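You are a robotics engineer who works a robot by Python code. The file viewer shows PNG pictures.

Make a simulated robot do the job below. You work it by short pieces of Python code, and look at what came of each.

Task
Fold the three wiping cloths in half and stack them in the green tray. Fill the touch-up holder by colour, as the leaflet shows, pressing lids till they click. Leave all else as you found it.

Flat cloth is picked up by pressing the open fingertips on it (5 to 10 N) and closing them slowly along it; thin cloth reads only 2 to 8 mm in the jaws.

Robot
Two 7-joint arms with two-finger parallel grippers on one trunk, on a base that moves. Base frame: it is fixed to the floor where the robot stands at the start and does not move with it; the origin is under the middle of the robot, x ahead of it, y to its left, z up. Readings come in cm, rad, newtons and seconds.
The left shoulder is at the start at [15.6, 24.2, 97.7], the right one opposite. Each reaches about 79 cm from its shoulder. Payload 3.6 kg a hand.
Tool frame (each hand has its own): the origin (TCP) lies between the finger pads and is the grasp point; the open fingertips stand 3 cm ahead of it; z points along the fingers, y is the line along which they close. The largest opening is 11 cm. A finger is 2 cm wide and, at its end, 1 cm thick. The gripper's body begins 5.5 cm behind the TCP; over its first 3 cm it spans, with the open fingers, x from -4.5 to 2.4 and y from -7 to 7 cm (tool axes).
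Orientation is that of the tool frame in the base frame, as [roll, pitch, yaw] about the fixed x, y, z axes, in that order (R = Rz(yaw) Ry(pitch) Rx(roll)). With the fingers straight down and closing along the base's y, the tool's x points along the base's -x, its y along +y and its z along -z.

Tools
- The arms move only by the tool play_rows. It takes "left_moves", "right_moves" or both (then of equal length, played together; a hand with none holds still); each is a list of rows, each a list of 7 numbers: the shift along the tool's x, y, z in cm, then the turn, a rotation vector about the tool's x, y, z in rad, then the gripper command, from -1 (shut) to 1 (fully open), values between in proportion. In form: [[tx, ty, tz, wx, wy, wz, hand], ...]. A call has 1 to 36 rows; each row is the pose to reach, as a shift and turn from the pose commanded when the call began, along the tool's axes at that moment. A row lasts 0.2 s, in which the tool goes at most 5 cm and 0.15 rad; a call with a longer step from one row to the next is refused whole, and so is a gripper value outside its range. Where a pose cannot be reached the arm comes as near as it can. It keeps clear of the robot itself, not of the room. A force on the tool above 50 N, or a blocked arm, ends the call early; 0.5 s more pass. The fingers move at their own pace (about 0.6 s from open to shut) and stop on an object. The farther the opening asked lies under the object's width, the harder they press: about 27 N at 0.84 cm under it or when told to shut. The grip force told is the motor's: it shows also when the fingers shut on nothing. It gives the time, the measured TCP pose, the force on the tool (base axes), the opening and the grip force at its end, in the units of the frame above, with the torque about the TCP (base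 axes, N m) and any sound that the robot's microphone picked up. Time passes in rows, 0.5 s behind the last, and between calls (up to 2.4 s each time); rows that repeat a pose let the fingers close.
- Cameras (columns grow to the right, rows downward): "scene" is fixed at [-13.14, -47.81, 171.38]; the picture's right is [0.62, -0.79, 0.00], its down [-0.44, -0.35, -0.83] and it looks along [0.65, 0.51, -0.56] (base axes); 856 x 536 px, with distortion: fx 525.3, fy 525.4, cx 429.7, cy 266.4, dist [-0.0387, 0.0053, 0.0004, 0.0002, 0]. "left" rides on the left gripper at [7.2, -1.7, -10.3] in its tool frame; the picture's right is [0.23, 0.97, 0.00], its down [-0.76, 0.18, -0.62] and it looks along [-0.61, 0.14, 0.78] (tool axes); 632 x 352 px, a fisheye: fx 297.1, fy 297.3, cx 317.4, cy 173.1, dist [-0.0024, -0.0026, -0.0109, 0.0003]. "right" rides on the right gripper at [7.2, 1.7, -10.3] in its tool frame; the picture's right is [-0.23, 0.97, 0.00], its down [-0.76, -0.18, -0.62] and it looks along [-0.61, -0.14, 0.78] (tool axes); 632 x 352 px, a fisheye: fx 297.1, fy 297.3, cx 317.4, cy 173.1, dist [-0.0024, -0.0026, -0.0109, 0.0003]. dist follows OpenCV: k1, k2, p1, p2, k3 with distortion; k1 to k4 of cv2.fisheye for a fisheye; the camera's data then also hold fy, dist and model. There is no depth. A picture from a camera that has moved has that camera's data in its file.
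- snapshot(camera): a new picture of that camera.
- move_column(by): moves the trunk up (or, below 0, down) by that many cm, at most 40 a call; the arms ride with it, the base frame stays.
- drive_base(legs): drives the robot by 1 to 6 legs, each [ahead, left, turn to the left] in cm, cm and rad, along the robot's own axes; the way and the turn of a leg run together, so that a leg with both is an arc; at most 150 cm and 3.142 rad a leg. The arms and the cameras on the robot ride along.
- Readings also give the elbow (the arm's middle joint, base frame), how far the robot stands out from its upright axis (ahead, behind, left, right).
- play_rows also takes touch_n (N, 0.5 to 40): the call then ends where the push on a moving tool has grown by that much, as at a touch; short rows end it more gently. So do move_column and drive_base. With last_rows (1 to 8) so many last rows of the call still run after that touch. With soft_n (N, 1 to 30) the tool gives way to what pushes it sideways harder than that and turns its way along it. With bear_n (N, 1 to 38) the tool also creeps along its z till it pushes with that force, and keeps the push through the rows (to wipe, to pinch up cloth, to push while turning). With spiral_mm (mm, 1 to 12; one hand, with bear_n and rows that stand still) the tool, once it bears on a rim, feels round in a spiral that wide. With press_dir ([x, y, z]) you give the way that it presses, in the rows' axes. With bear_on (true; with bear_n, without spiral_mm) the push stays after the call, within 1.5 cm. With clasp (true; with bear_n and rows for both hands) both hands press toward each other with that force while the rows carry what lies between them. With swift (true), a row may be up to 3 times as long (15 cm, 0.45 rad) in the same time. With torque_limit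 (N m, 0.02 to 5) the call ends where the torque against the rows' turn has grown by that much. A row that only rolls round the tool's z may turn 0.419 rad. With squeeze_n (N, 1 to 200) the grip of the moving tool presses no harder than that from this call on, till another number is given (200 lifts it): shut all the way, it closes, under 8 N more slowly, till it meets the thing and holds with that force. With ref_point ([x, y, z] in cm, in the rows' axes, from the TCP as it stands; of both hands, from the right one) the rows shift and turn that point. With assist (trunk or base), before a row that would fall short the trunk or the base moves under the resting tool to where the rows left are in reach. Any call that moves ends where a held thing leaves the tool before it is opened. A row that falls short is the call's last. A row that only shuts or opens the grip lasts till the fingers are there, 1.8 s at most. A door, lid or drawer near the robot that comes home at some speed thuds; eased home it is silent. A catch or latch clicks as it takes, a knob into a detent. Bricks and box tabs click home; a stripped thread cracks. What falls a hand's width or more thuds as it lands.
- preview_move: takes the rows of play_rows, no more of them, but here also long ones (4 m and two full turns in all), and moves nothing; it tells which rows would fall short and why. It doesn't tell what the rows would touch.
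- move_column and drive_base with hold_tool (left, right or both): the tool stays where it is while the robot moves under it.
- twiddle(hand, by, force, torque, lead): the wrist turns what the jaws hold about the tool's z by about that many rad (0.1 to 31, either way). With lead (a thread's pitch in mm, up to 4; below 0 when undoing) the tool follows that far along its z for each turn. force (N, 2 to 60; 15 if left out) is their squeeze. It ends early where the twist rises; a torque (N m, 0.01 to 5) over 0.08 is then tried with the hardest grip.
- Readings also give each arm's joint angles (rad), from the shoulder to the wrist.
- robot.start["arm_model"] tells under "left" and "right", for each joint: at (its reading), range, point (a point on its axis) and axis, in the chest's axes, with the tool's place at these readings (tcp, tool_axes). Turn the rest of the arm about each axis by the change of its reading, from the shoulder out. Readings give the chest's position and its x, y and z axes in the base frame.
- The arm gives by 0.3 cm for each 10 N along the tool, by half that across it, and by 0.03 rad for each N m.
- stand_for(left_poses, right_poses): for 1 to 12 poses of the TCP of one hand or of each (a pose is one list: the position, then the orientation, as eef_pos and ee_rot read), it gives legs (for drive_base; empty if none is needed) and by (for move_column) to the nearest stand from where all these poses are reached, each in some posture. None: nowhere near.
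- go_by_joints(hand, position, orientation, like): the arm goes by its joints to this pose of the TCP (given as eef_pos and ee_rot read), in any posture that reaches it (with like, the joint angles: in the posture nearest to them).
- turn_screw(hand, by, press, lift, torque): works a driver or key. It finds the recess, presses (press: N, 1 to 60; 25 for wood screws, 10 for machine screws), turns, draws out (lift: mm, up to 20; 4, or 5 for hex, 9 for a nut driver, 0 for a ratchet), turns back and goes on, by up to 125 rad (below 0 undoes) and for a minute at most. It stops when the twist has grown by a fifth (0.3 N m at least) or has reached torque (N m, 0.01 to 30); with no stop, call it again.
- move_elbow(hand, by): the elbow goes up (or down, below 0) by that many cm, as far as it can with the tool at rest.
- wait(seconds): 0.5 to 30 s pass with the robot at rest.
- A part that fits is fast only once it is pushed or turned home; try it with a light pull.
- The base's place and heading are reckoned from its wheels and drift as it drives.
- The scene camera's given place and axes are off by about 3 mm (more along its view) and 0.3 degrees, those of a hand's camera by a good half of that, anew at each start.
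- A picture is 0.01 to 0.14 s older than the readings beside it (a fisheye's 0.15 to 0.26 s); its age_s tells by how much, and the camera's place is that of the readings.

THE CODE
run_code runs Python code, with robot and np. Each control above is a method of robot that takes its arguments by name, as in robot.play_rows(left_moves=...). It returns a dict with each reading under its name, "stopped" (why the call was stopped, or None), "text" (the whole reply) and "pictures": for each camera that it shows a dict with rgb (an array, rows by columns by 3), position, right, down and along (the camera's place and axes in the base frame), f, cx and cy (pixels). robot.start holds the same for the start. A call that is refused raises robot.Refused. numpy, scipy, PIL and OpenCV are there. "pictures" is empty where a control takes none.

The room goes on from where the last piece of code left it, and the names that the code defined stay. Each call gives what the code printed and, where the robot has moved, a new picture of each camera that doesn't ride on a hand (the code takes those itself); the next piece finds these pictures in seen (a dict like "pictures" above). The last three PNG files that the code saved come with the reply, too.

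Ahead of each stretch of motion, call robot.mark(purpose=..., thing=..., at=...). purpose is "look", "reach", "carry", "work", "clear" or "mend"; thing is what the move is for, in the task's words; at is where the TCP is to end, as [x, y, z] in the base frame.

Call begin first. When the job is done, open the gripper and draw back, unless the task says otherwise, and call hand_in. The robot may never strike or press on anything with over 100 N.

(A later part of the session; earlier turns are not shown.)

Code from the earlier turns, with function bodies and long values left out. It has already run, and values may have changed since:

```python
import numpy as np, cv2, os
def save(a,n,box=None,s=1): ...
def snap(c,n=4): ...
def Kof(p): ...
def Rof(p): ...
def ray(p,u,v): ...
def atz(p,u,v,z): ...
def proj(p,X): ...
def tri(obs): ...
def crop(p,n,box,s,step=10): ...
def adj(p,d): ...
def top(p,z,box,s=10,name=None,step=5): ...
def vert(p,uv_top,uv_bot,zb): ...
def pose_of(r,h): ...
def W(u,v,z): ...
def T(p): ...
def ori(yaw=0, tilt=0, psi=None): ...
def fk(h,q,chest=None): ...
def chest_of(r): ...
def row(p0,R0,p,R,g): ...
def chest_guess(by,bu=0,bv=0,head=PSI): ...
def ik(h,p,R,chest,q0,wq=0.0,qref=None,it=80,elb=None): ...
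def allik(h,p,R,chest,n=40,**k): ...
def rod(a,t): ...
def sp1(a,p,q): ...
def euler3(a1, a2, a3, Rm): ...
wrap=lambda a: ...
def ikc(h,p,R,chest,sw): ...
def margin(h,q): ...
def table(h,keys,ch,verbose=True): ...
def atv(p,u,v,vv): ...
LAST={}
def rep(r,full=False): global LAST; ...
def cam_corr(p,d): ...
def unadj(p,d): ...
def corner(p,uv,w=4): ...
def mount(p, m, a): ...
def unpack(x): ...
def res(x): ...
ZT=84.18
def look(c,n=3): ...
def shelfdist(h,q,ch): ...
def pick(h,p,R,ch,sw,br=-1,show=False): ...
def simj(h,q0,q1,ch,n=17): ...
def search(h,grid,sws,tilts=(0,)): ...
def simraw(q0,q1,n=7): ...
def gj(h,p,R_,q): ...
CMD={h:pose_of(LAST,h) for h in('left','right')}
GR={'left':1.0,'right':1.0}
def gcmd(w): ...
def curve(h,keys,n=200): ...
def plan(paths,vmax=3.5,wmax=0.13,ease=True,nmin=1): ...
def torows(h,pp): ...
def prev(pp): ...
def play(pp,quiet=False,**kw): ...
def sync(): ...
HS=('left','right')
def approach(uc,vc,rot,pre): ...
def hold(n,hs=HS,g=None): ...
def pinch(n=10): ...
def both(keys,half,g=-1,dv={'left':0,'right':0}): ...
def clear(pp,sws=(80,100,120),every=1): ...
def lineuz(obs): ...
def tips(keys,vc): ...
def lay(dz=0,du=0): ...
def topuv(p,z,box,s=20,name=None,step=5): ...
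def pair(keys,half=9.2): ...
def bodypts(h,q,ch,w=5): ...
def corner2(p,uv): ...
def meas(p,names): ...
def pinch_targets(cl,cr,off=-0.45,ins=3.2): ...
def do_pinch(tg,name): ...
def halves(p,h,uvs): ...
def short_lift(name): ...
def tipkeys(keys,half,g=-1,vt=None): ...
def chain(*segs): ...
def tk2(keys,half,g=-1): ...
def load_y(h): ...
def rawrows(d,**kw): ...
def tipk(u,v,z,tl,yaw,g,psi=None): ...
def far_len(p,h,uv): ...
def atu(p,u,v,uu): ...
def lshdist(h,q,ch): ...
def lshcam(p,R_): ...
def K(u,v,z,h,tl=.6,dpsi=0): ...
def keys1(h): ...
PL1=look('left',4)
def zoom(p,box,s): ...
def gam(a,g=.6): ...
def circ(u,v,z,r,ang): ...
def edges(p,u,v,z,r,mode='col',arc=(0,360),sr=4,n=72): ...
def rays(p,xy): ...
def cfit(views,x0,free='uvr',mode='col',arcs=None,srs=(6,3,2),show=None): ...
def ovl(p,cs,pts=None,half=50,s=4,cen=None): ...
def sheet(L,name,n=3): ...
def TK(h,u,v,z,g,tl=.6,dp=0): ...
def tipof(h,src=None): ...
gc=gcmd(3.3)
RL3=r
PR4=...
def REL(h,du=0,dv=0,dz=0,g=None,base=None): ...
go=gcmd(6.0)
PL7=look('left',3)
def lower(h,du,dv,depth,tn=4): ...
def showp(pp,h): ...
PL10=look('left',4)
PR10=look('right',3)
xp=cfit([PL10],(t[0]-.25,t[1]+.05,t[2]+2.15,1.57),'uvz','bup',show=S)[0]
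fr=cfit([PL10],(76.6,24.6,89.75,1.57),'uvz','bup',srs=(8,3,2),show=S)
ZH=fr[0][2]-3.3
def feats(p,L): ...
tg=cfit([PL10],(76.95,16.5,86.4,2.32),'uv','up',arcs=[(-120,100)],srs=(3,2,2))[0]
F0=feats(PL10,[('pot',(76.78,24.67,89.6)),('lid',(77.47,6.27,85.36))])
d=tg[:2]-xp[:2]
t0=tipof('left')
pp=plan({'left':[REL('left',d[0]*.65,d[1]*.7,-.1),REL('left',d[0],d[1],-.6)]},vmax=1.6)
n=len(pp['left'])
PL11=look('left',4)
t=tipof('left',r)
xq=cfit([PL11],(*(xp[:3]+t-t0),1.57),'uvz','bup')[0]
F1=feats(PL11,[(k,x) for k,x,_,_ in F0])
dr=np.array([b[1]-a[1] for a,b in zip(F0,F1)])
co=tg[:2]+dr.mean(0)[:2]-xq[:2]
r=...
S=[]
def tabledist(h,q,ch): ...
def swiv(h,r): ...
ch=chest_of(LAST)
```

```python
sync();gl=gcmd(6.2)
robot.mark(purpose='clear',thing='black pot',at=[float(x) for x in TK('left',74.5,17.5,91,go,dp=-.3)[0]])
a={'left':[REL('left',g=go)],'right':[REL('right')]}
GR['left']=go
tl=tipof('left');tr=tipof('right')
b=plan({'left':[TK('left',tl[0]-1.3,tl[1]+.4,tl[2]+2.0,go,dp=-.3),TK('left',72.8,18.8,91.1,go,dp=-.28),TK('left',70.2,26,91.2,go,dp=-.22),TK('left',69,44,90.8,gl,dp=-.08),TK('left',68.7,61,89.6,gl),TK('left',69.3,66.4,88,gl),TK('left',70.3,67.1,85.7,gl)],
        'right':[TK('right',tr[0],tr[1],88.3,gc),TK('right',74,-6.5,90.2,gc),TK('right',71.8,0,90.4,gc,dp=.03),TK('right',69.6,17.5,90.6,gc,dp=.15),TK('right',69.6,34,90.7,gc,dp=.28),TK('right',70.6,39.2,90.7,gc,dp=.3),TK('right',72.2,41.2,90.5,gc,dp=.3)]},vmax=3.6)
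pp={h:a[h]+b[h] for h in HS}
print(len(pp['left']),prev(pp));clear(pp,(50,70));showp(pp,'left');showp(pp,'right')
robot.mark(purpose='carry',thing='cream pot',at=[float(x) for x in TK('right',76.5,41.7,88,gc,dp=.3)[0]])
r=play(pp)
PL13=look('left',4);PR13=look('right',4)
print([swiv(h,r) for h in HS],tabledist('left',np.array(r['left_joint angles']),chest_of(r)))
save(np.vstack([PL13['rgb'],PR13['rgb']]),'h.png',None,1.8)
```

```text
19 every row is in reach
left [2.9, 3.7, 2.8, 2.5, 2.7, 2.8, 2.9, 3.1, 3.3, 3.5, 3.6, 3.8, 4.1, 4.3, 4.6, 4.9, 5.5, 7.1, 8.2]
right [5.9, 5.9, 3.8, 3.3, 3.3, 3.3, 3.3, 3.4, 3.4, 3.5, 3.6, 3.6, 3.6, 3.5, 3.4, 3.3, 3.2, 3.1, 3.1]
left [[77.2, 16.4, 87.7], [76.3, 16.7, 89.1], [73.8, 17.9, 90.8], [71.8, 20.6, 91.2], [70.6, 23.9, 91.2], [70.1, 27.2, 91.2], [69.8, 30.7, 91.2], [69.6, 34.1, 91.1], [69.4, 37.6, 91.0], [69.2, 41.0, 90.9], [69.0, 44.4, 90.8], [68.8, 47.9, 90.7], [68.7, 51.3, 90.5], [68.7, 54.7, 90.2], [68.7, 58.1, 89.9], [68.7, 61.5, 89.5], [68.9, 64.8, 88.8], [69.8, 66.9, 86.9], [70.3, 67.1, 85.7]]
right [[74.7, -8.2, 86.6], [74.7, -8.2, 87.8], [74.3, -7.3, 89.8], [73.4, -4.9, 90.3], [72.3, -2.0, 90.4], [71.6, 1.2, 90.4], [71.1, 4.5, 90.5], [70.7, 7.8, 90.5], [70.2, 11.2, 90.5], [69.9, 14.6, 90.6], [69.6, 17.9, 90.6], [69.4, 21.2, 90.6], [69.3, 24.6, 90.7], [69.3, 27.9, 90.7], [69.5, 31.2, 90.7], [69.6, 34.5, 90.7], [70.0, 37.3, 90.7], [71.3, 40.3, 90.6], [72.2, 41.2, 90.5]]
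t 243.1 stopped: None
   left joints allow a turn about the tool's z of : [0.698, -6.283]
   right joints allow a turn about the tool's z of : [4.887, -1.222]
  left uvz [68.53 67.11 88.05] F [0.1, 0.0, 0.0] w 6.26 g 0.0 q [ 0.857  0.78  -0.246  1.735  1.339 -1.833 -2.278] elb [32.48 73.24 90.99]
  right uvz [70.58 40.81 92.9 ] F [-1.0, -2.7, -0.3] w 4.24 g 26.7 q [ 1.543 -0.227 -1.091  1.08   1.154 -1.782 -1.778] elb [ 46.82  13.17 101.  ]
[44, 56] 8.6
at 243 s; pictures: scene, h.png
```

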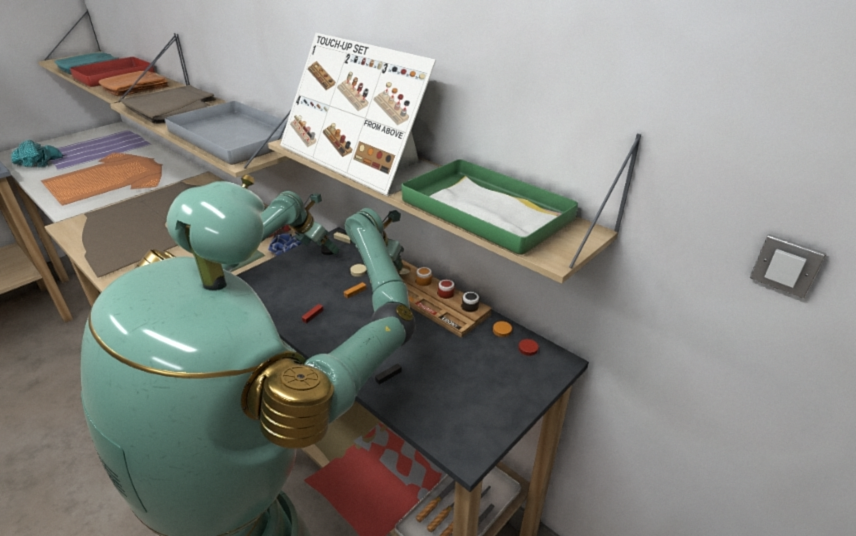

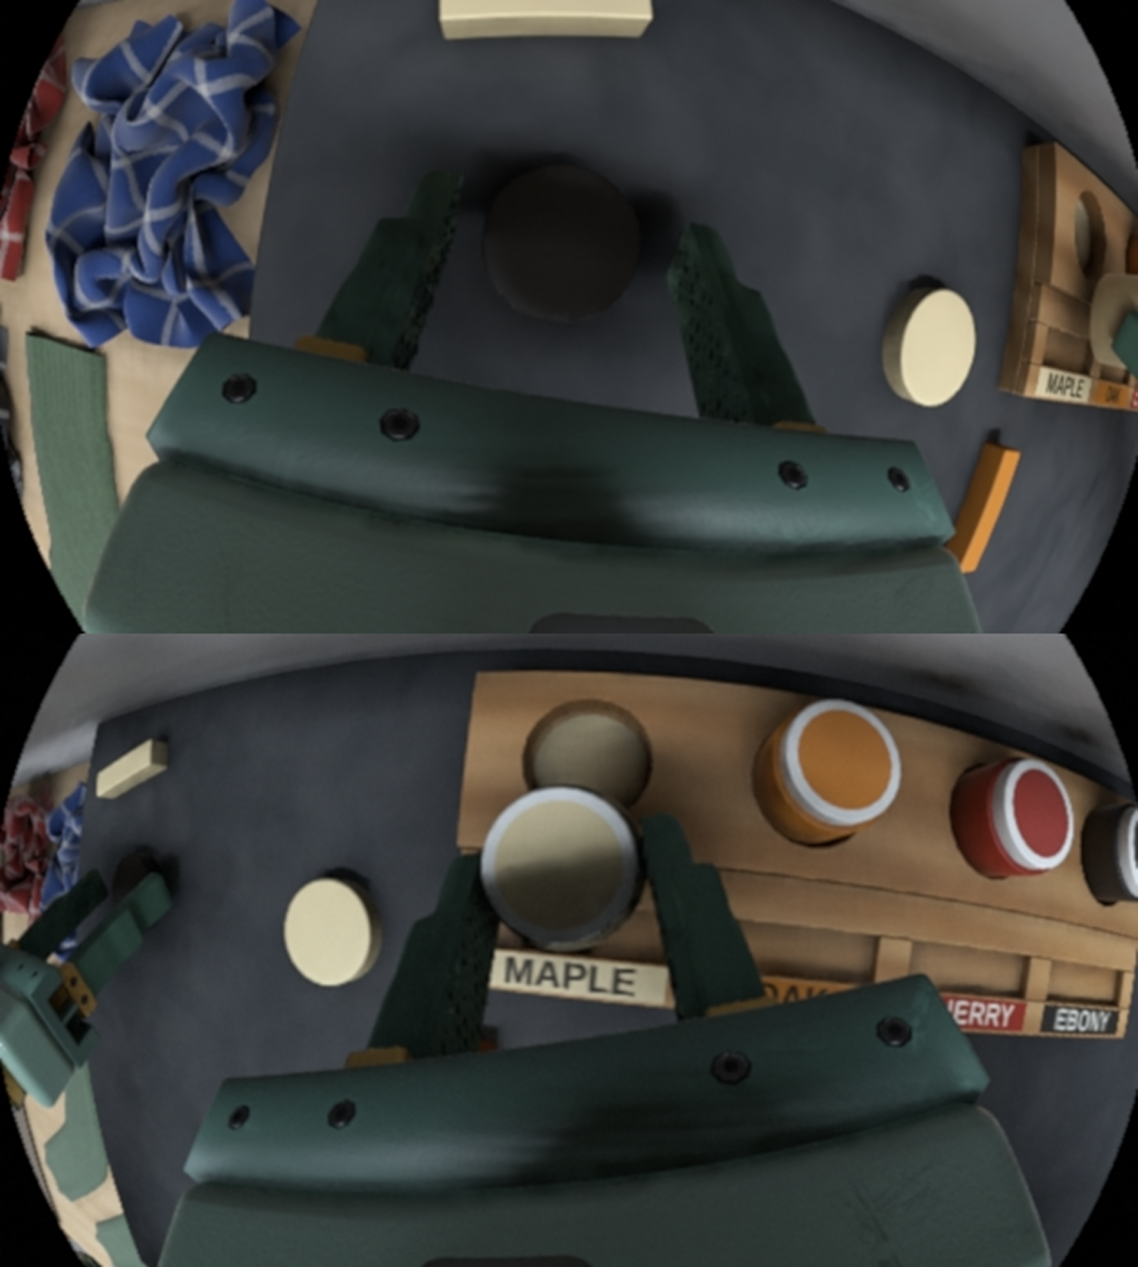

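```python
S=[];t=tipof('right',r)
xp=cfit([PR13],(t[0]-.37,t[1]+.05,t[2]+2.35,1.57),'uvz','bup',show=S)[0];print(t,xp)
fo=cfit([PR13],(76.2,33.5,90.3,1.57),'uvz','bup',srs=(8,3,2),show=S);print('pot o',fo)
ZH=fo[0][2]-3.25
print(cfit([PR13],(76.1,41.65,ZH,2.32),'uvr','up',arcs=[(-100,120)],srs=(5,2,2),show=S))
print('lid c',cfit([PR13],(68.6,52.3,86,2.3),'uvz','rdown',srs=(8,3,2),show=S))
print('lid k',cfit([PL13],(69.75,67.1,85.35,2.3),'uvr','col',srs=(5,3,2),show=S),tipof('left',r))
sheet(S,'a.png',3)
```

```text
[72.2  41.3  90.43] [71.865 41.322 92.829  1.57 ]
pot o (array([76.239, 33.45 , 90.427,  1.57 ]), 72, 72)
(array([75.985, 41.598, 87.177,  2.309]), 72, 72)
lid c (array([68.561, 52.331, 85.68 ,  2.3  ]), 71, 72)
lid k (array([69.805, 67.123, 85.35 ,  2.287]), 63, 67) [70.22 67.1  85.58]
at 243 s; pictures: a.png
```

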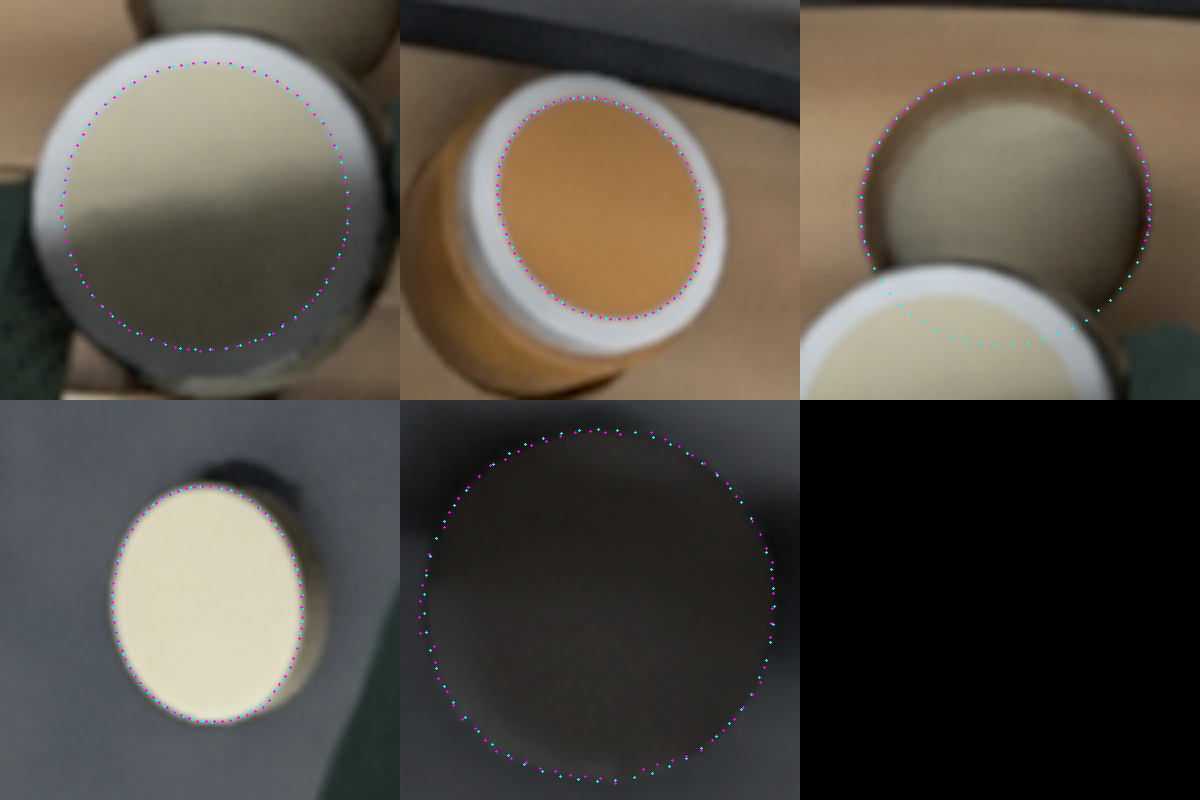

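```python
tg=cfit([PR13],(76,41.6,87.12,2.32),'uv','up',arcs=[(-100,120)],srs=(3,2,2))[0]
F0=feats(PR13,[('pot',(76.24,33.45,90.42)),('pot',(76.4,25.3,90.42))])
d=tg[:2]-xp[:2];print(tg,d)
sync();t0=tipof('right')
pp=plan({'right':[REL('right',d[0]*.65,d[1]*.7,-.1),REL('right',d[0]+.08,d[1],-.55)]},vmax=1.6)
r=play(pp)
PR14=look('right',4);t=tipof('right',r)
xq=cfit([PR14],(*(xp[:3]+t-t0),1.57),'uvz','bup')[0]
F1=feats(PR14,[(k,x) for k,x,_,_ in F0]);print(F0,F1,sep='\n')
dr=np.array([b[1]-a[1] for a,b in zip(F0,F1)]);print(dr)
co=tg[:2]+dr[0][:2]-xq[:2];print('corr',co,xq)
if np.abs(co).max()<.35 and np.abs(dr[0]-dr[1]).max()<.2:
    r=lower('right',co[0],co[1],xq[2]-90.42)
    PR15=look('right',3)
    print(cfit([PR15],(tg[0],tg[1],90.45,1.57),'uvz','bup'),cfit([PR15],(76.3,33.45,90.45,1.57),'uvz','bup'))
    save(PR15['rgb'],'h.png',None,1.8)
```

```text
[75.996 41.604 87.12   2.32 ] [4.131 0.282]
t 244.3 stopped: None
   right joints allow a turn about the tool's z of : [5.061, -1.047]
  left uvz [68.52 67.11 88.05] F [0.0, 0.3, 0.0] w 6.26 g 0.0 q [ 0.857  0.78  -0.246  1.737  1.337 -1.834 -2.276] elb [32.48 73.24 90.99]
  right uvz [74.72 41.04 92.41] F [-1.1, -2.7, -0.3] w 4.24 g 26.4 q [ 1.616 -0.316 -1.08   0.764  1.103 -1.566 -1.995] elb [ 46.29  15.73 103.41]
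[('pot', array([76.241, 33.447, 90.42 ]), 72, 72), ('pot', array([76.249, 25.158, 90.42 ]), 72, 72)]
[('pot', array([76.407, 33.428, 90.42 ]), 72, 72), ('pot', array([76.383, 25.132, 90.42 ]), 72, 72)]
[[ 0.166 -0.019  0.   ]
 [ 0.134 -0.026  0.   ]]
corr [0.141 0.002] [76.021 41.583 92.357  1.57 ]
  off right 0.53 0.002
t 246.4 stopped: stopped in row 8 (right hand): the force on the tool changed by as much as was asked; the commanded pose now lies on the row's line, as far along as the tool got
   right joints allow a turn about the tool's z of : [5.061, -1.047]
   stopped in row 8 (right hand) : the force on the tool changed by as much as was asked; the commanded pose now lies on the row's line, as far along as the tool got
  left uvz [68.51 67.09 88.04] F [0.4, -0.2, -0.1] w 6.26 g 0.1 q [ 0.855  0.78  -0.246  1.737  1.339 -1.834 -2.276] elb [32.49 73.24 90.9 ]
  right uvz [74.95 41.08 90.59] F [-1.0, -2.8, 0.6] w 4.24 g 26.6 q [ 1.592 -0.321 -1.098  0.738  1.072 -1.513 -2.018] elb [ 46.08  15.92 102.7 ]
sank 1.82 [76.58 41.57 88.12]
(array([76.217, 41.618, 90.537,  1.57 ]), 72, 72) (array([76.305, 33.457, 90.501,  1.57 ]), 72, 72)
at 246 s; pictures: scene, h.png
```

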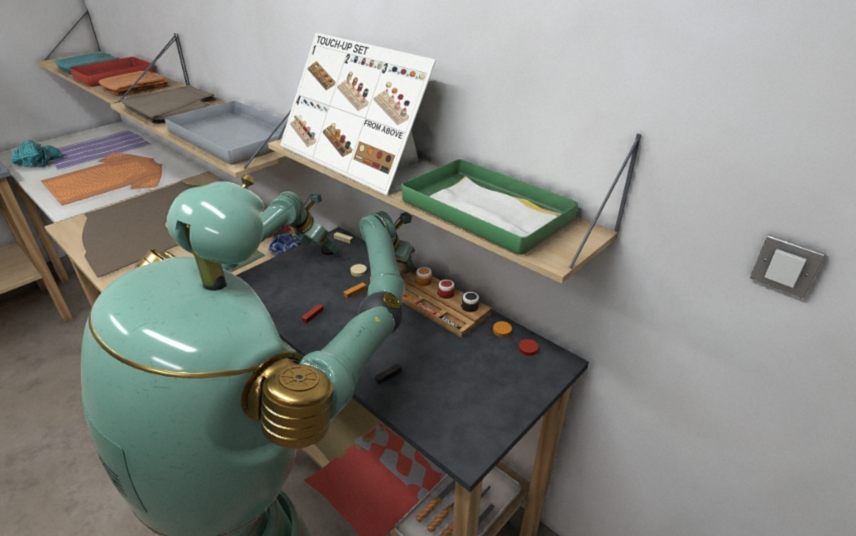

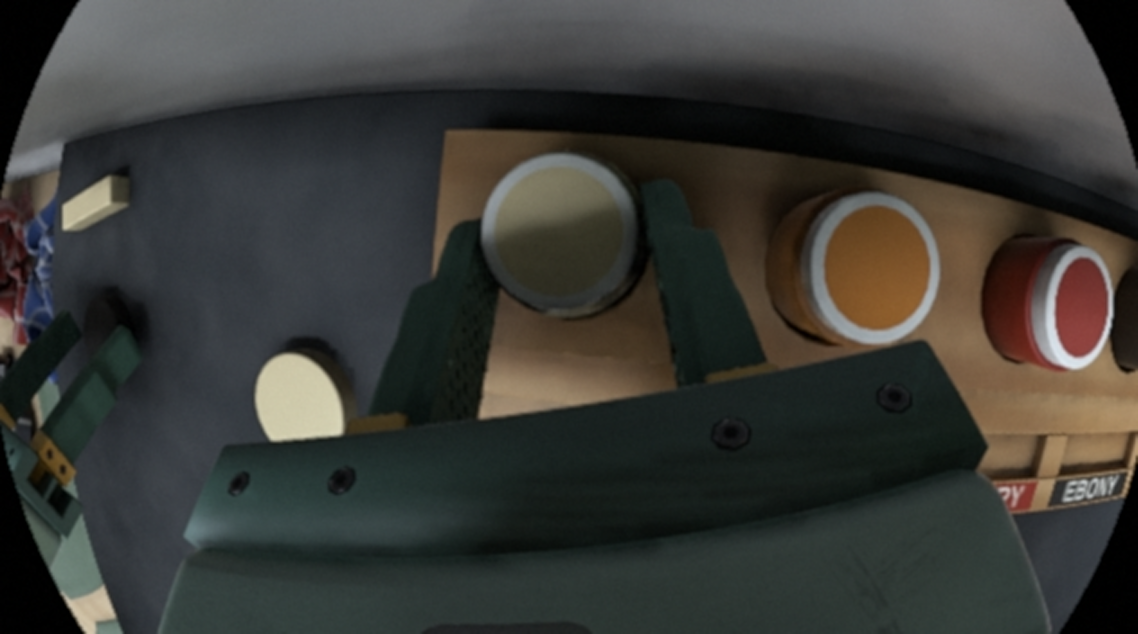

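```python
sync()
robot.mark(purpose='reach',thing='black lid',at=[float(x) for x in TK('left',70.3,67.12,84.8,gl)[0]])
r=play({'left':[REL('left',.1,.04,-d) for d in (.3,.55,.75,.9,1.05,1.2,1.35)]},touch_n=2.5)
print(tipof('left',r))
PL16=look('left',3)
print(cfit([PL16],(69.8,67.1,85.4,2.3),'uvz','col',srs=(4,3,2)))
```

```text
off left 0.6 0.002
t 248.0 stopped: stopped in row 5 (left hand): the force on the tool changed by as much as was asked; the commanded pose now lies on the row's line, as far along as the tool got
   left joints allow a turn about the tool's z of : [0.698, -6.283]
   stopped in row 5 (left hand) : the force on the tool changed by as much as was asked; the commanded pose now lies on the row's line, as far along as the tool got
  left uvz [68.62 67.08 87.29] F [-0.2, -0.1, 0.4] w 6.26 g 0.2 q [ 0.843  0.775 -0.248  1.728  1.318 -1.808 -2.293] elb [32.32 73.13 90.7 ]
  right uvz [74.94 41.11 90.6 ] F [-1.3, -2.5, 0.3] w 4.24 g 25.9 q [ 1.592 -0.321 -1.096  0.737  1.073 -1.513 -2.018] elb [ 46.08  15.92 102.7 ]
[70.31 67.07 84.81]
(array([69.811, 67.146, 85.244,  2.3  ]), 59, 61)
at 248 s; pictures: scene
```

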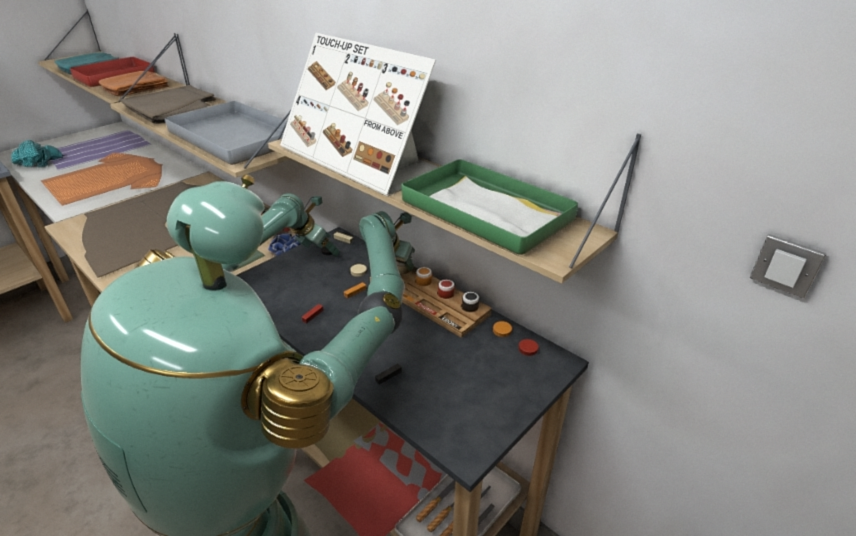

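```python
lr=cfit([PR10],(76.05,-1.3,85.55,2.3),'uv','rdown',arcs=[(-60,170)],srs=(6,3,2))[0];lo=cfit([PR4],(77.1,6.9,85.55,2.3),'uv','rdown',srs=(6,3,2))[0];print(lr,lo,cfit([PR4],(76.05,-1.3,85.55,2.3),'uv','rdown',srs=(6,3,2)))
sync();gk=gcmd(3.5)
r=play({'left':[REL('left',0,.13,.04,gk)]*3,'right':[REL('right',g=go)]*3})
PL17=look('left',4);print(cfit([PL17],(69.8,67.1,85.3,2.3),'uvz','col',srs=(4,3,2)),tipof('left',r))
assert r['left_width']>4.2
sync();tl=tipof('left');tr=tipof('right')
robot.mark(purpose='clear',thing='cream pot',at=[float(x) for x in TK('right',73,39.5,91.6,go,dp=.3)[0]])
pp=plan({'right':[TK('right',tr[0]-1.3,tr[1]-.4,tr[2]+2.0,go,dp=.3),TK('right',72.3,39,91.6,go,dp=.28),TK('right',70,31,91.7,go,dp=.22),TK('right',70,15,91.3,gl,dp=.08),TK('right',73,2.5,89.6,gl),TK('right',75.2,-1,88,gl),TK('right',lr[0]+.5,lr[1]-.15,85.8,gl)],
        'left':[TK('left',tl[0],tl[1],86.3,gk),TK('left',70,64.5,88.6,gk),TK('left',69.6,56,90,gk,dp=-.04),TK('left',69.4,39,90.9,gk,dp=-.15),TK('left',69.8,24,91,gk,dp=-.28),TK('left',71,18.6,91,gk,dp=-.3),TK('left',73,16.6,91,gk,dp=-.3)]},vmax=3.6)
print(len(pp['left']),prev(pp));clear(pp,(50,70));showp(pp,'left');showp(pp,'right')
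robot.mark(purpose='carry',thing='black lid',at=[float(x) for x in TK('left',77.4,16.3,89.4,gk,dp=-.3)[0]])
r=play(pp)
PL18=look('left',5);PR18=look('right',4)
save(np.vstack([PL18['rgb'],PR18['rgb']]),'h.png',None,1.8)
```

```text
[76.143 -1.374 85.55   2.3  ] [76.93   6.989 85.55   2.3  ] (array([75.99 , -1.525, 85.55 ,  2.3  ]), 52, 52)
t 248.7 stopped: None
   left_mean force : [-0.02, -0.08, 0.1]
   right_mean force : [-1.22, -2.57, 0.62]
   left joints allow a turn about the tool's z of : [0.698, -6.283]
   right joints allow a turn about the tool's z of : [5.061, -1.047]
  left uvz [68.6  67.28 87.31] F [0.0, -0.1, 0.2] w 4.46 g 27.2 q [ 0.843  0.778 -0.246  1.724  1.319 -1.806 -2.297] elb [32.28 73.22 90.69]
  right uvz [74.93 41.04 90.62] F [-1.2, -2.7, 0.6] w 6.05 g 0.1 q [ 1.592 -0.319 -1.096  0.74   1.075 -1.517 -2.016] elb [ 46.1   15.8  102.69]
(array([69.829, 67.161, 85.214,  2.3  ]), 54, 61) [70.3  67.27 84.83]
17 every row is in reach
right [4.0, 2.3, 2.1, 2.2, 2.3, 2.4, 2.6, 2.7, 2.7, 2.8, 2.9, 3.1, 3.5, 4.1, 4.9, 4.7, 4.0]
left [8.0, 5.9, 4.9, 4.4, 4.1, 3.9, 3.7, 3.5, 3.4, 3.3, 3.3, 3.2, 3.1, 3.0, 2.8, 2.7, 2.6]
left [[70.3, 67.3, 85.8], [70.1, 65.7, 88.0], [69.9, 62.4, 89.2], [69.7, 59.0, 89.7], [69.6, 55.5, 90.0], [69.5, 52.0, 90.3], [69.4, 48.5, 90.5], [69.4, 45.0, 90.7], [69.4, 41.5, 90.8], [69.4, 38.0, 90.9], [69.4, 34.5, 91.0], [69.5, 31.0, 91.0], [69.6, 27.4, 91.0], [69.8, 23.9, 91.0], [70.4, 20.5, 91.0], [71.9, 17.4, 91.0], [73.0, 16.6, 91.0]]
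right [[75.7, 41.3, 89.7], [73.2, 39.9, 91.4], [71.3, 37.2, 91.7], [70.4, 33.9, 91.7], [70.0, 30.5, 91.7], [69.8, 27.2, 91.7], [69.7, 23.9, 91.6], [69.7, 20.5, 91.5], [69.8, 17.3, 91.4], [70.1, 14.1, 91.2], [70.6, 11.0, 91.0], [71.3, 8.0, 90.6], [72.1, 5.1, 90.2], [73.0, 2.5, 89.6], [74.3, -0.0, 88.8], [76.0, -1.4, 87.0], [76.6, -1.5, 85.8]]
t 252.7 stopped: None
   left joints allow a turn about the tool's z of : [1.222, -5.061]
   right joints allow a turn about the tool's z of : [6.109, -0.873]
  left uvz [71.38 17.04 93.47] F [-0.2, 0.0, -0.1] w 4.46 g 26.7 q [ 1.461 -0.22  -0.93   1.138  1.075 -1.873 -1.854] elb [46.21 42.84 98.89]
  right uvz [74.89 -1.57 88.23] F [-0.4, -2.3, 0.9] w 6.05 g 0.0 q [ 1.189  0.672 -0.698  1.567  1.26  -1.733 -2.073] elb [ 39.94 -14.47  94.59]
at 253 s; pictures: scene, h.png
```

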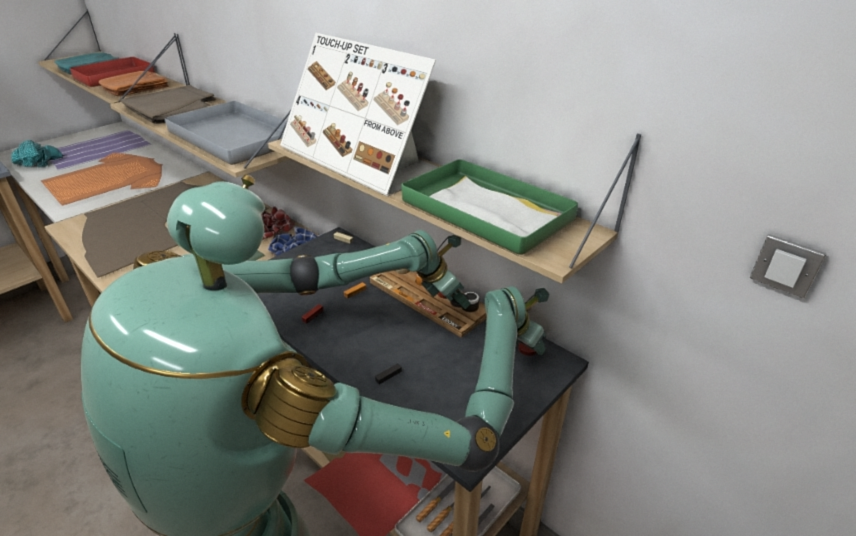

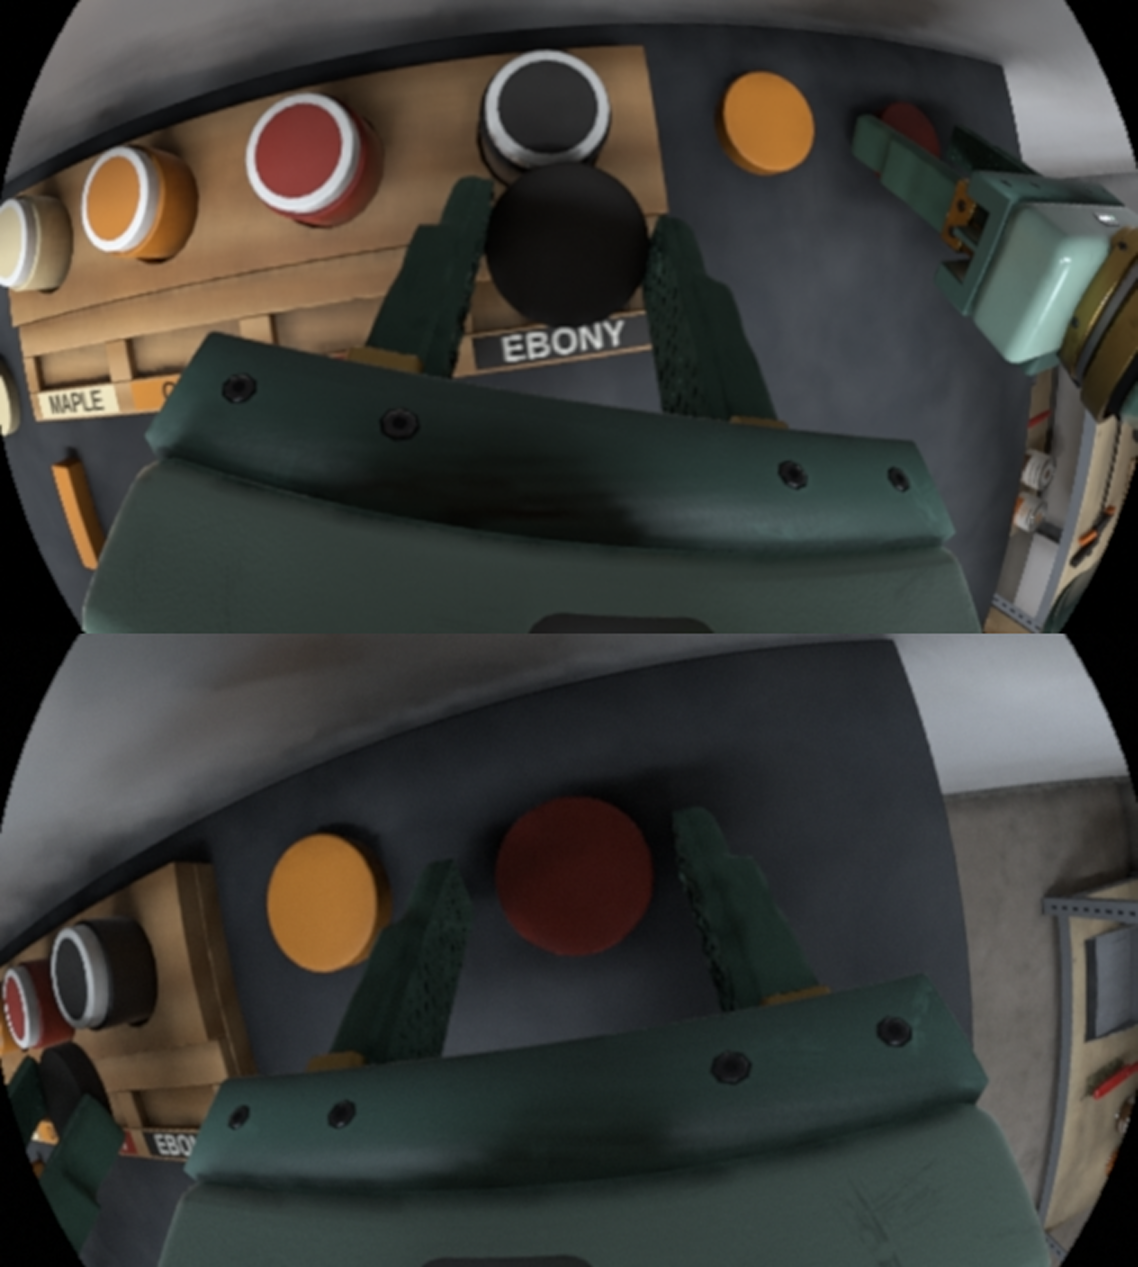

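```python
S=[];t=tipof('left',r)
xp=cfit([PL18],(t[0]-.48,t[1]+.04,t[2]+.45,2.3),'uvz','up',show=S,srs=(4,2,2));print(t,xp);xp=xp[0]
tg=cfit([PL18],(76.95,16.45,89.65,1.57),'uvz','bup',srs=(8,3,2),show=S);print('pot k',tg);tg=tg[0]
print('pot k outer',cfit([PL18],(*tg[:3],1.95),'uvr','bdown',arcs=[(-90,90)],srs=(3,2)))
print('pot r',cfit([PL18],(76.8,24.6,89.65,1.57),'uvz','bup',srs=(8,3,2),show=S))
print('lid o',cfit([PL18],(77.47,6.27,85.36,2.3),'uvz','rdown',srs=(6,3,2),show=S))
print('lid r',cfit([PR18],(76.1,-1.45,85.55,2.3),'uvz','cold',srs=(6,3,2),show=S),tipof('right',r))
S.append(gam(zoom(PR18,(0,215,100,315),4),.6))
sheet(S,'a.png',3)
```

```text
[73.   16.53 90.99] (array([72.538, 16.584, 91.408,  2.3  ]), 60, 67)
pot k (array([77.017, 16.533, 89.708,  1.57 ]), 72, 72)
pot k outer (array([77.009, 16.546, 89.708,  1.922]), 72, 72)
pot r (array([76.728, 24.7  , 89.584,  1.57 ]), 72, 72)
lid o (array([77.418,  6.298, 85.372,  2.3  ]), 72, 72)
lid r (array([76.112, -1.45 , 85.645,  2.3  ]), 72, 72) [76.57 -1.56 85.75]
at 253 s; pictures: a.png
```

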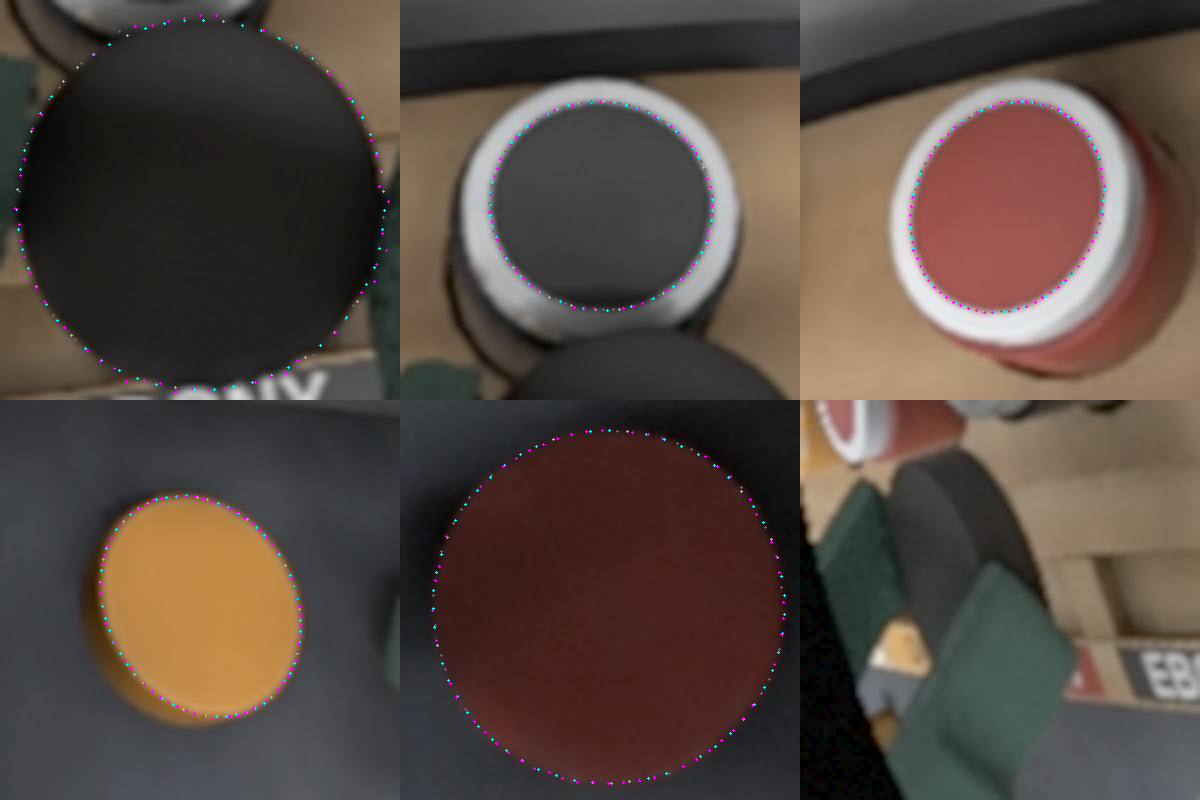

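```python
F0=feats(PL18,[('pot',(76.73,24.7,89.6)),('lid',(77.42,6.3,85.37))])
d=tg[:2]-xp[:2];print(d)
sync();t0=tipof('left')
pp=plan({'left':[REL('left',d[0]*.65,d[1]*.7,-.03),REL('left',d[0],d[1]-.1,-.15)]},vmax=1.6)
r=play(pp)
PL19=look('left',5);t=tipof('left',r);S=[]
xq=cfit([PL19],(*(xp[:3]+t-t0),2.3),'uvz','up',srs=(3,2,2),show=S);print(xq,xp[:3]+t-t0);xq=xq[0]
F1=feats(PL19,[(k,x) for k,x,_,_ in F0]);print(F0,F1,sep='\n')
dr=np.array([b[1]-a[1] for a,b in zip(F0,F1)]);print(dr)
co=tg[:2]+dr.mean(0)[:2]-xq[:2];print('corr',co,xq)
S.append(ovl(PL19,[(tg[0]+dr[:,0].mean(),tg[1]+dr[:,1].mean(),86.4,2.32)]))
sheet(S,'a.png',2)
```

```text
[ 4.479 -0.051]
t 254.1 stopped: None
   left joints allow a turn about the tool's z of : [0.873, -5.061]
  left uvz [75.85 16.88 93.31] F [-0.2, 0.1, -0.3] w 4.46 g 26.9 q [ 1.571 -0.293 -0.927  0.812  1.021 -1.634 -2.066] elb [ 46.29  40.73 102.3 ]
  right uvz [74.89 -1.56 88.24] F [-0.5, -2.4, 0.8] w 6.05 g 0.1 q [ 1.189  0.672 -0.698  1.567  1.26  -1.733 -2.072] elb [ 39.94 -14.47  94.59]
(array([77.012, 16.448, 91.224,  2.3  ]), 67, 68) [77.018 16.444 91.258]
[('pot', array([76.723, 24.694, 89.6  ]), 72, 72), ('lid', array([77.418,  6.296, 85.37 ]), 72, 72)]
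[('pot', array([76.699, 24.626, 89.6  ]), 72, 72), ('lid', array([77.402,  6.201, 85.37 ]), 71, 72)]
[[-0.024 -0.068  0.   ]
 [-0.016 -0.095  0.   ]]
corr [-0.015  0.004] [77.012 16.448 91.224  2.3  ]
at 254 s; pictures: scene, a.png
```

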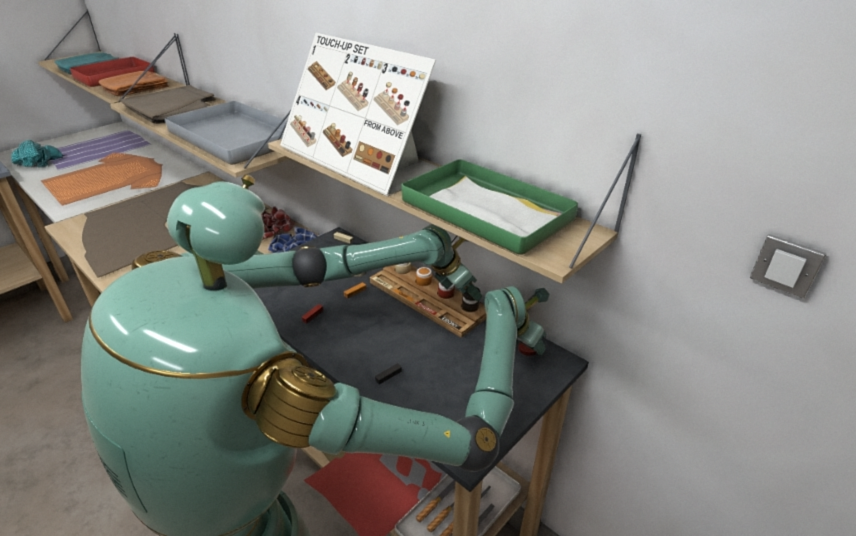

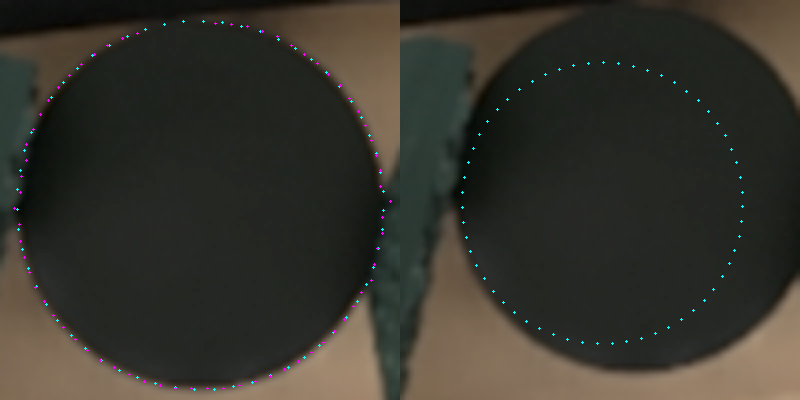

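```python
sync();z0=tipof('left')[2]
robot.mark(purpose='work',thing='black lid',at=[float(x) for x in REL('left',0,0,-1.3)[0]])
r=play({'left':[REL('left',0,0,-d) for d in (.3,.55,.75,.95,1.15,1.35,1.55,1.75)]},touch_n=6)
print('sank',z0-tipof('left',r)[2],tipof('left',r));print(r['text'][:1500])
PL20=look('left',4);PR20=look('right',4)
print(cfit([PL20],(xq[0],xq[1],xq[2]-(z0-tipof('left',r)[2]),2.3),'uvz','up',srs=(3,2,2)))
save(np.hstack([gam(zoom(PR20,(0,130,130,260),5),.6),gam(zoom(PL20,(250,70,380,200),5),.6)]),'a.png')
```

```text
off left 0.52 0.002
t 256.4 stopped: stopped in row 8 (left hand): the force on the tool changed by as much as was asked; the commanded pose now lies on the row's line, as far along as the tool got
   left joints allow a turn about the tool's z of : [0.873, -5.236]
   stopped in row 8 (left hand) : the force on the tool changed by as much as was asked; the commanded pose now lies on the row's line, as far along as the tool got
  left uvz [75.87 16.87 92.08] F [-0.6, 0.1, 2.9] w 4.46 g 26.8 q [ 1.55  -0.291 -0.939  0.808  1.004 -1.606 -2.073] elb [ 46.18  40.72 101.71]
  right uvz [74.86 -1.56 88.25] F [-0.6, -2.4, 1.0] w 6.05 g 0.1 q [ 1.189  0.672 -0.698  1.567  1.26  -1.733 -2.072] elb [ 39.94 -14.47  94.59]
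sank 1.230000000000004 [77.5  16.38 89.61]
time_s: 256.4
left_eef_pos: [77.06, 10.14, 92.08]
left_ee_rot: [-3.14, -0.604, -0.387]
left_contact_force: [-0.6, 0.1, 2.9]
left_wrist_torque: [0.03, 0.01, 0.02]
left_width: 4.46
left_grip_force: 26.8
left_joint angles: [1.55, -0.291, -0.939, 0.808, 1.004, -1.606, -2.073]
left_elbow: [49.58, 36.5, 101.71]
right_eef_pos: [74.43, -8.13, 88.25]
right_ee_rot: [-3.138, -0.599, -0.089]
right_contact_force: [-0.6, -2.4, 1.0]
right_wrist_torque: [0.3, 0.02, 0.2]
right_width: 6.05
right_grip_force: 0.1
right_joint angles: [1.189, 0.672, -0.698, 1.567, 1.26, -1.733, -2.072]
right_elbow: [38.51, -17.92, 94.59]
left joints allow a turn about the tool's z of: [0.873, -5.236]
trunk travel left (down, up): [-19.8, 56.5]
robot x, y, heading: [9.36, 26.62, -0.078]
stands out: [72.0, 32.0, 31.0, 50.0]
chest position: [18.18, 26.0, 108.5]
chest axes: [[0.9641, -0.0775, -0.2539], [0.0801, 0.9968, 0.0001], [0.2531, -0.0204, 0.9672]]
stopped in row 8 (left hand): the force on the tool changed by as much as was asked; the commanded pose now lies on the row's line, as far along as the tool got
(array([77.016, 16.453, 90.027,  2.3  ]), 70, 72)
at 256 s; pictures: scene, a.png
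```

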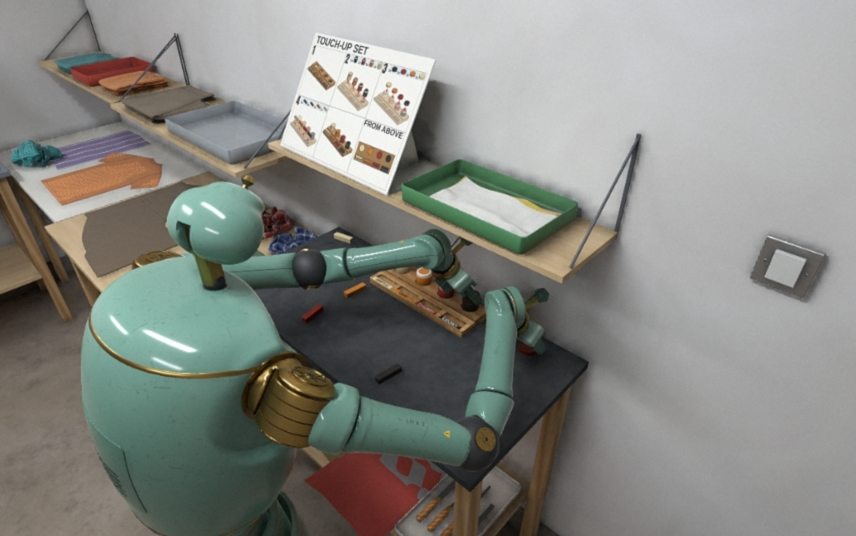

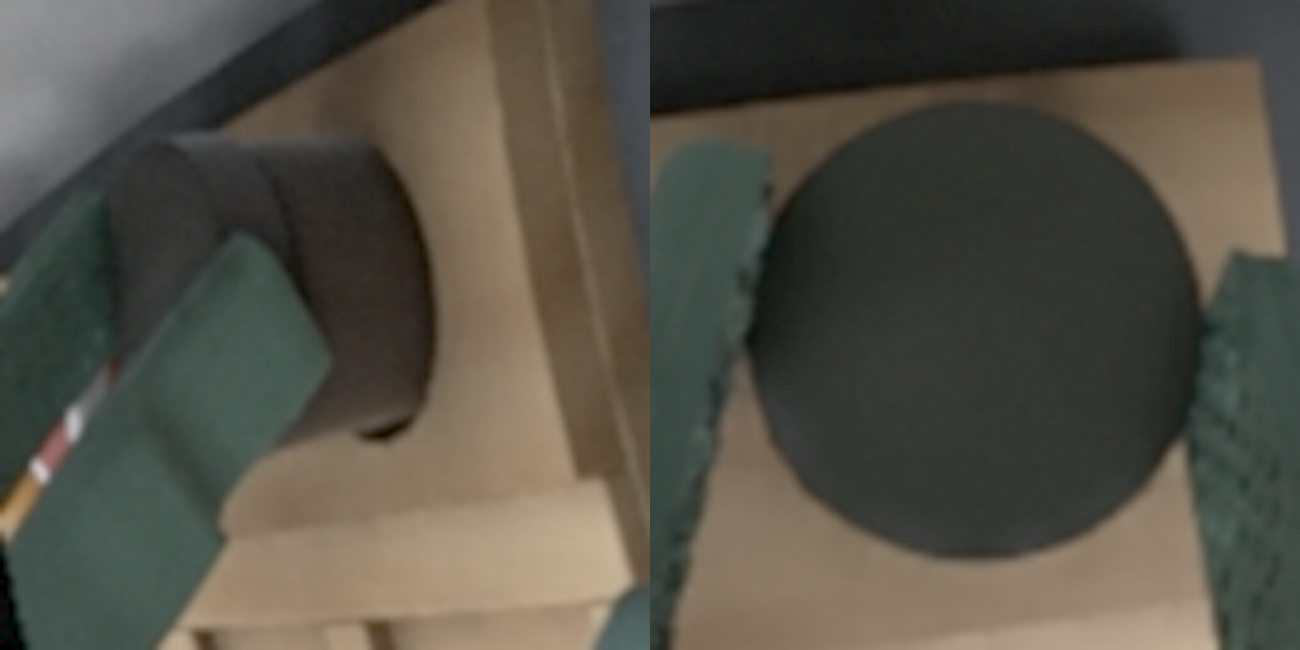

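```python
def press(h,F=22,n=4,lean=.12):
    sync();R_=CMD[h][1];z0=tipof(h)[2];fw=R_.apply([0,0,1.]);fw[2]=0;fw/=np.linalg.norm(fw)
    d=R_.inv().apply(np.array([0,0,-1.])+lean*fw);d/=np.linalg.norm(d)
    r=play(hold(n,(h,)),bear_n=F,press_dir=[float(x) for x in d])
    print('sank',round(z0-tipof(h,r)[2],2),tipof(h,r),'torque',r[h+'_wrist_torque']);return r
r=press('left')
print(r['text'][-500:])
PL21=look('left',4);PR21=look('right',4)
print(cfit([PL21],(77.0,16.45,89.9,2.3),'uvz','up',srs=(3,2,2)))
save(np.hstack([gam(zoom(PR21,(0,130,130,260),5),.6),gam(zoom(PL21,(250,70,380,200),5),.6)]),'a.png')
```

```text
t 257.3 stopped: None
   left_mean force : [-1.0, 1.85, 13.29]
   right_mean force : [-0.66, -2.45, 0.98]
   left joints allow a turn about the tool's z of : [0.873, -5.236]
   heard : snap
  left uvz [75.79 16.87 91.93] F [-0.3, 1.7, 21.9] w 4.46 g 26.3 q [ 1.539 -0.284 -0.946  0.82   0.988 -1.588 -2.072] elb [ 46.18  40.93 101.41]
  right uvz [74.74 -1.53 88.33] F [-0.7, -2.4, 1.0] w 6.05 g 0.0 q [ 1.187  0.672 -0.7    1.567  1.258 -1.731 -2.073] elb [ 39.9  -14.34  94.6 ]
sank 0.13 [77.45 16.35 89.48] torque [-0.12, -0.16, 0.03]
ue: [0.29, 0.0, 0.19]
right_width: 6.05
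right_grip_force: 0.0
right_joint angles: [1.187, 0.672, -0.7, 1.567, 1.258, -1.731, -2.073]
right_elbow: [38.49, -17.79, 94.6]
left joints allow a turn about the tool's z of: [0.873, -5.236]
trunk travel left (down, up): [-19.8, 56.5]
robot x, y, heading: [9.35, 26.62, -0.078]
stands out: [72.0, 32.0, 31.0, 50.0]
chest position: [18.05, 26.09, 108.54]
chest axes: [[0.9646, -0.0774, -0.252], [0.0799, 0.9968, -0.0004], [0.2512, -0.0198, 0.9677]]
heard: snap
(array([76.985, 16.464, 89.907,  2.3  ]), 69, 72)
at 257 s; pictures: scene, a.png
```

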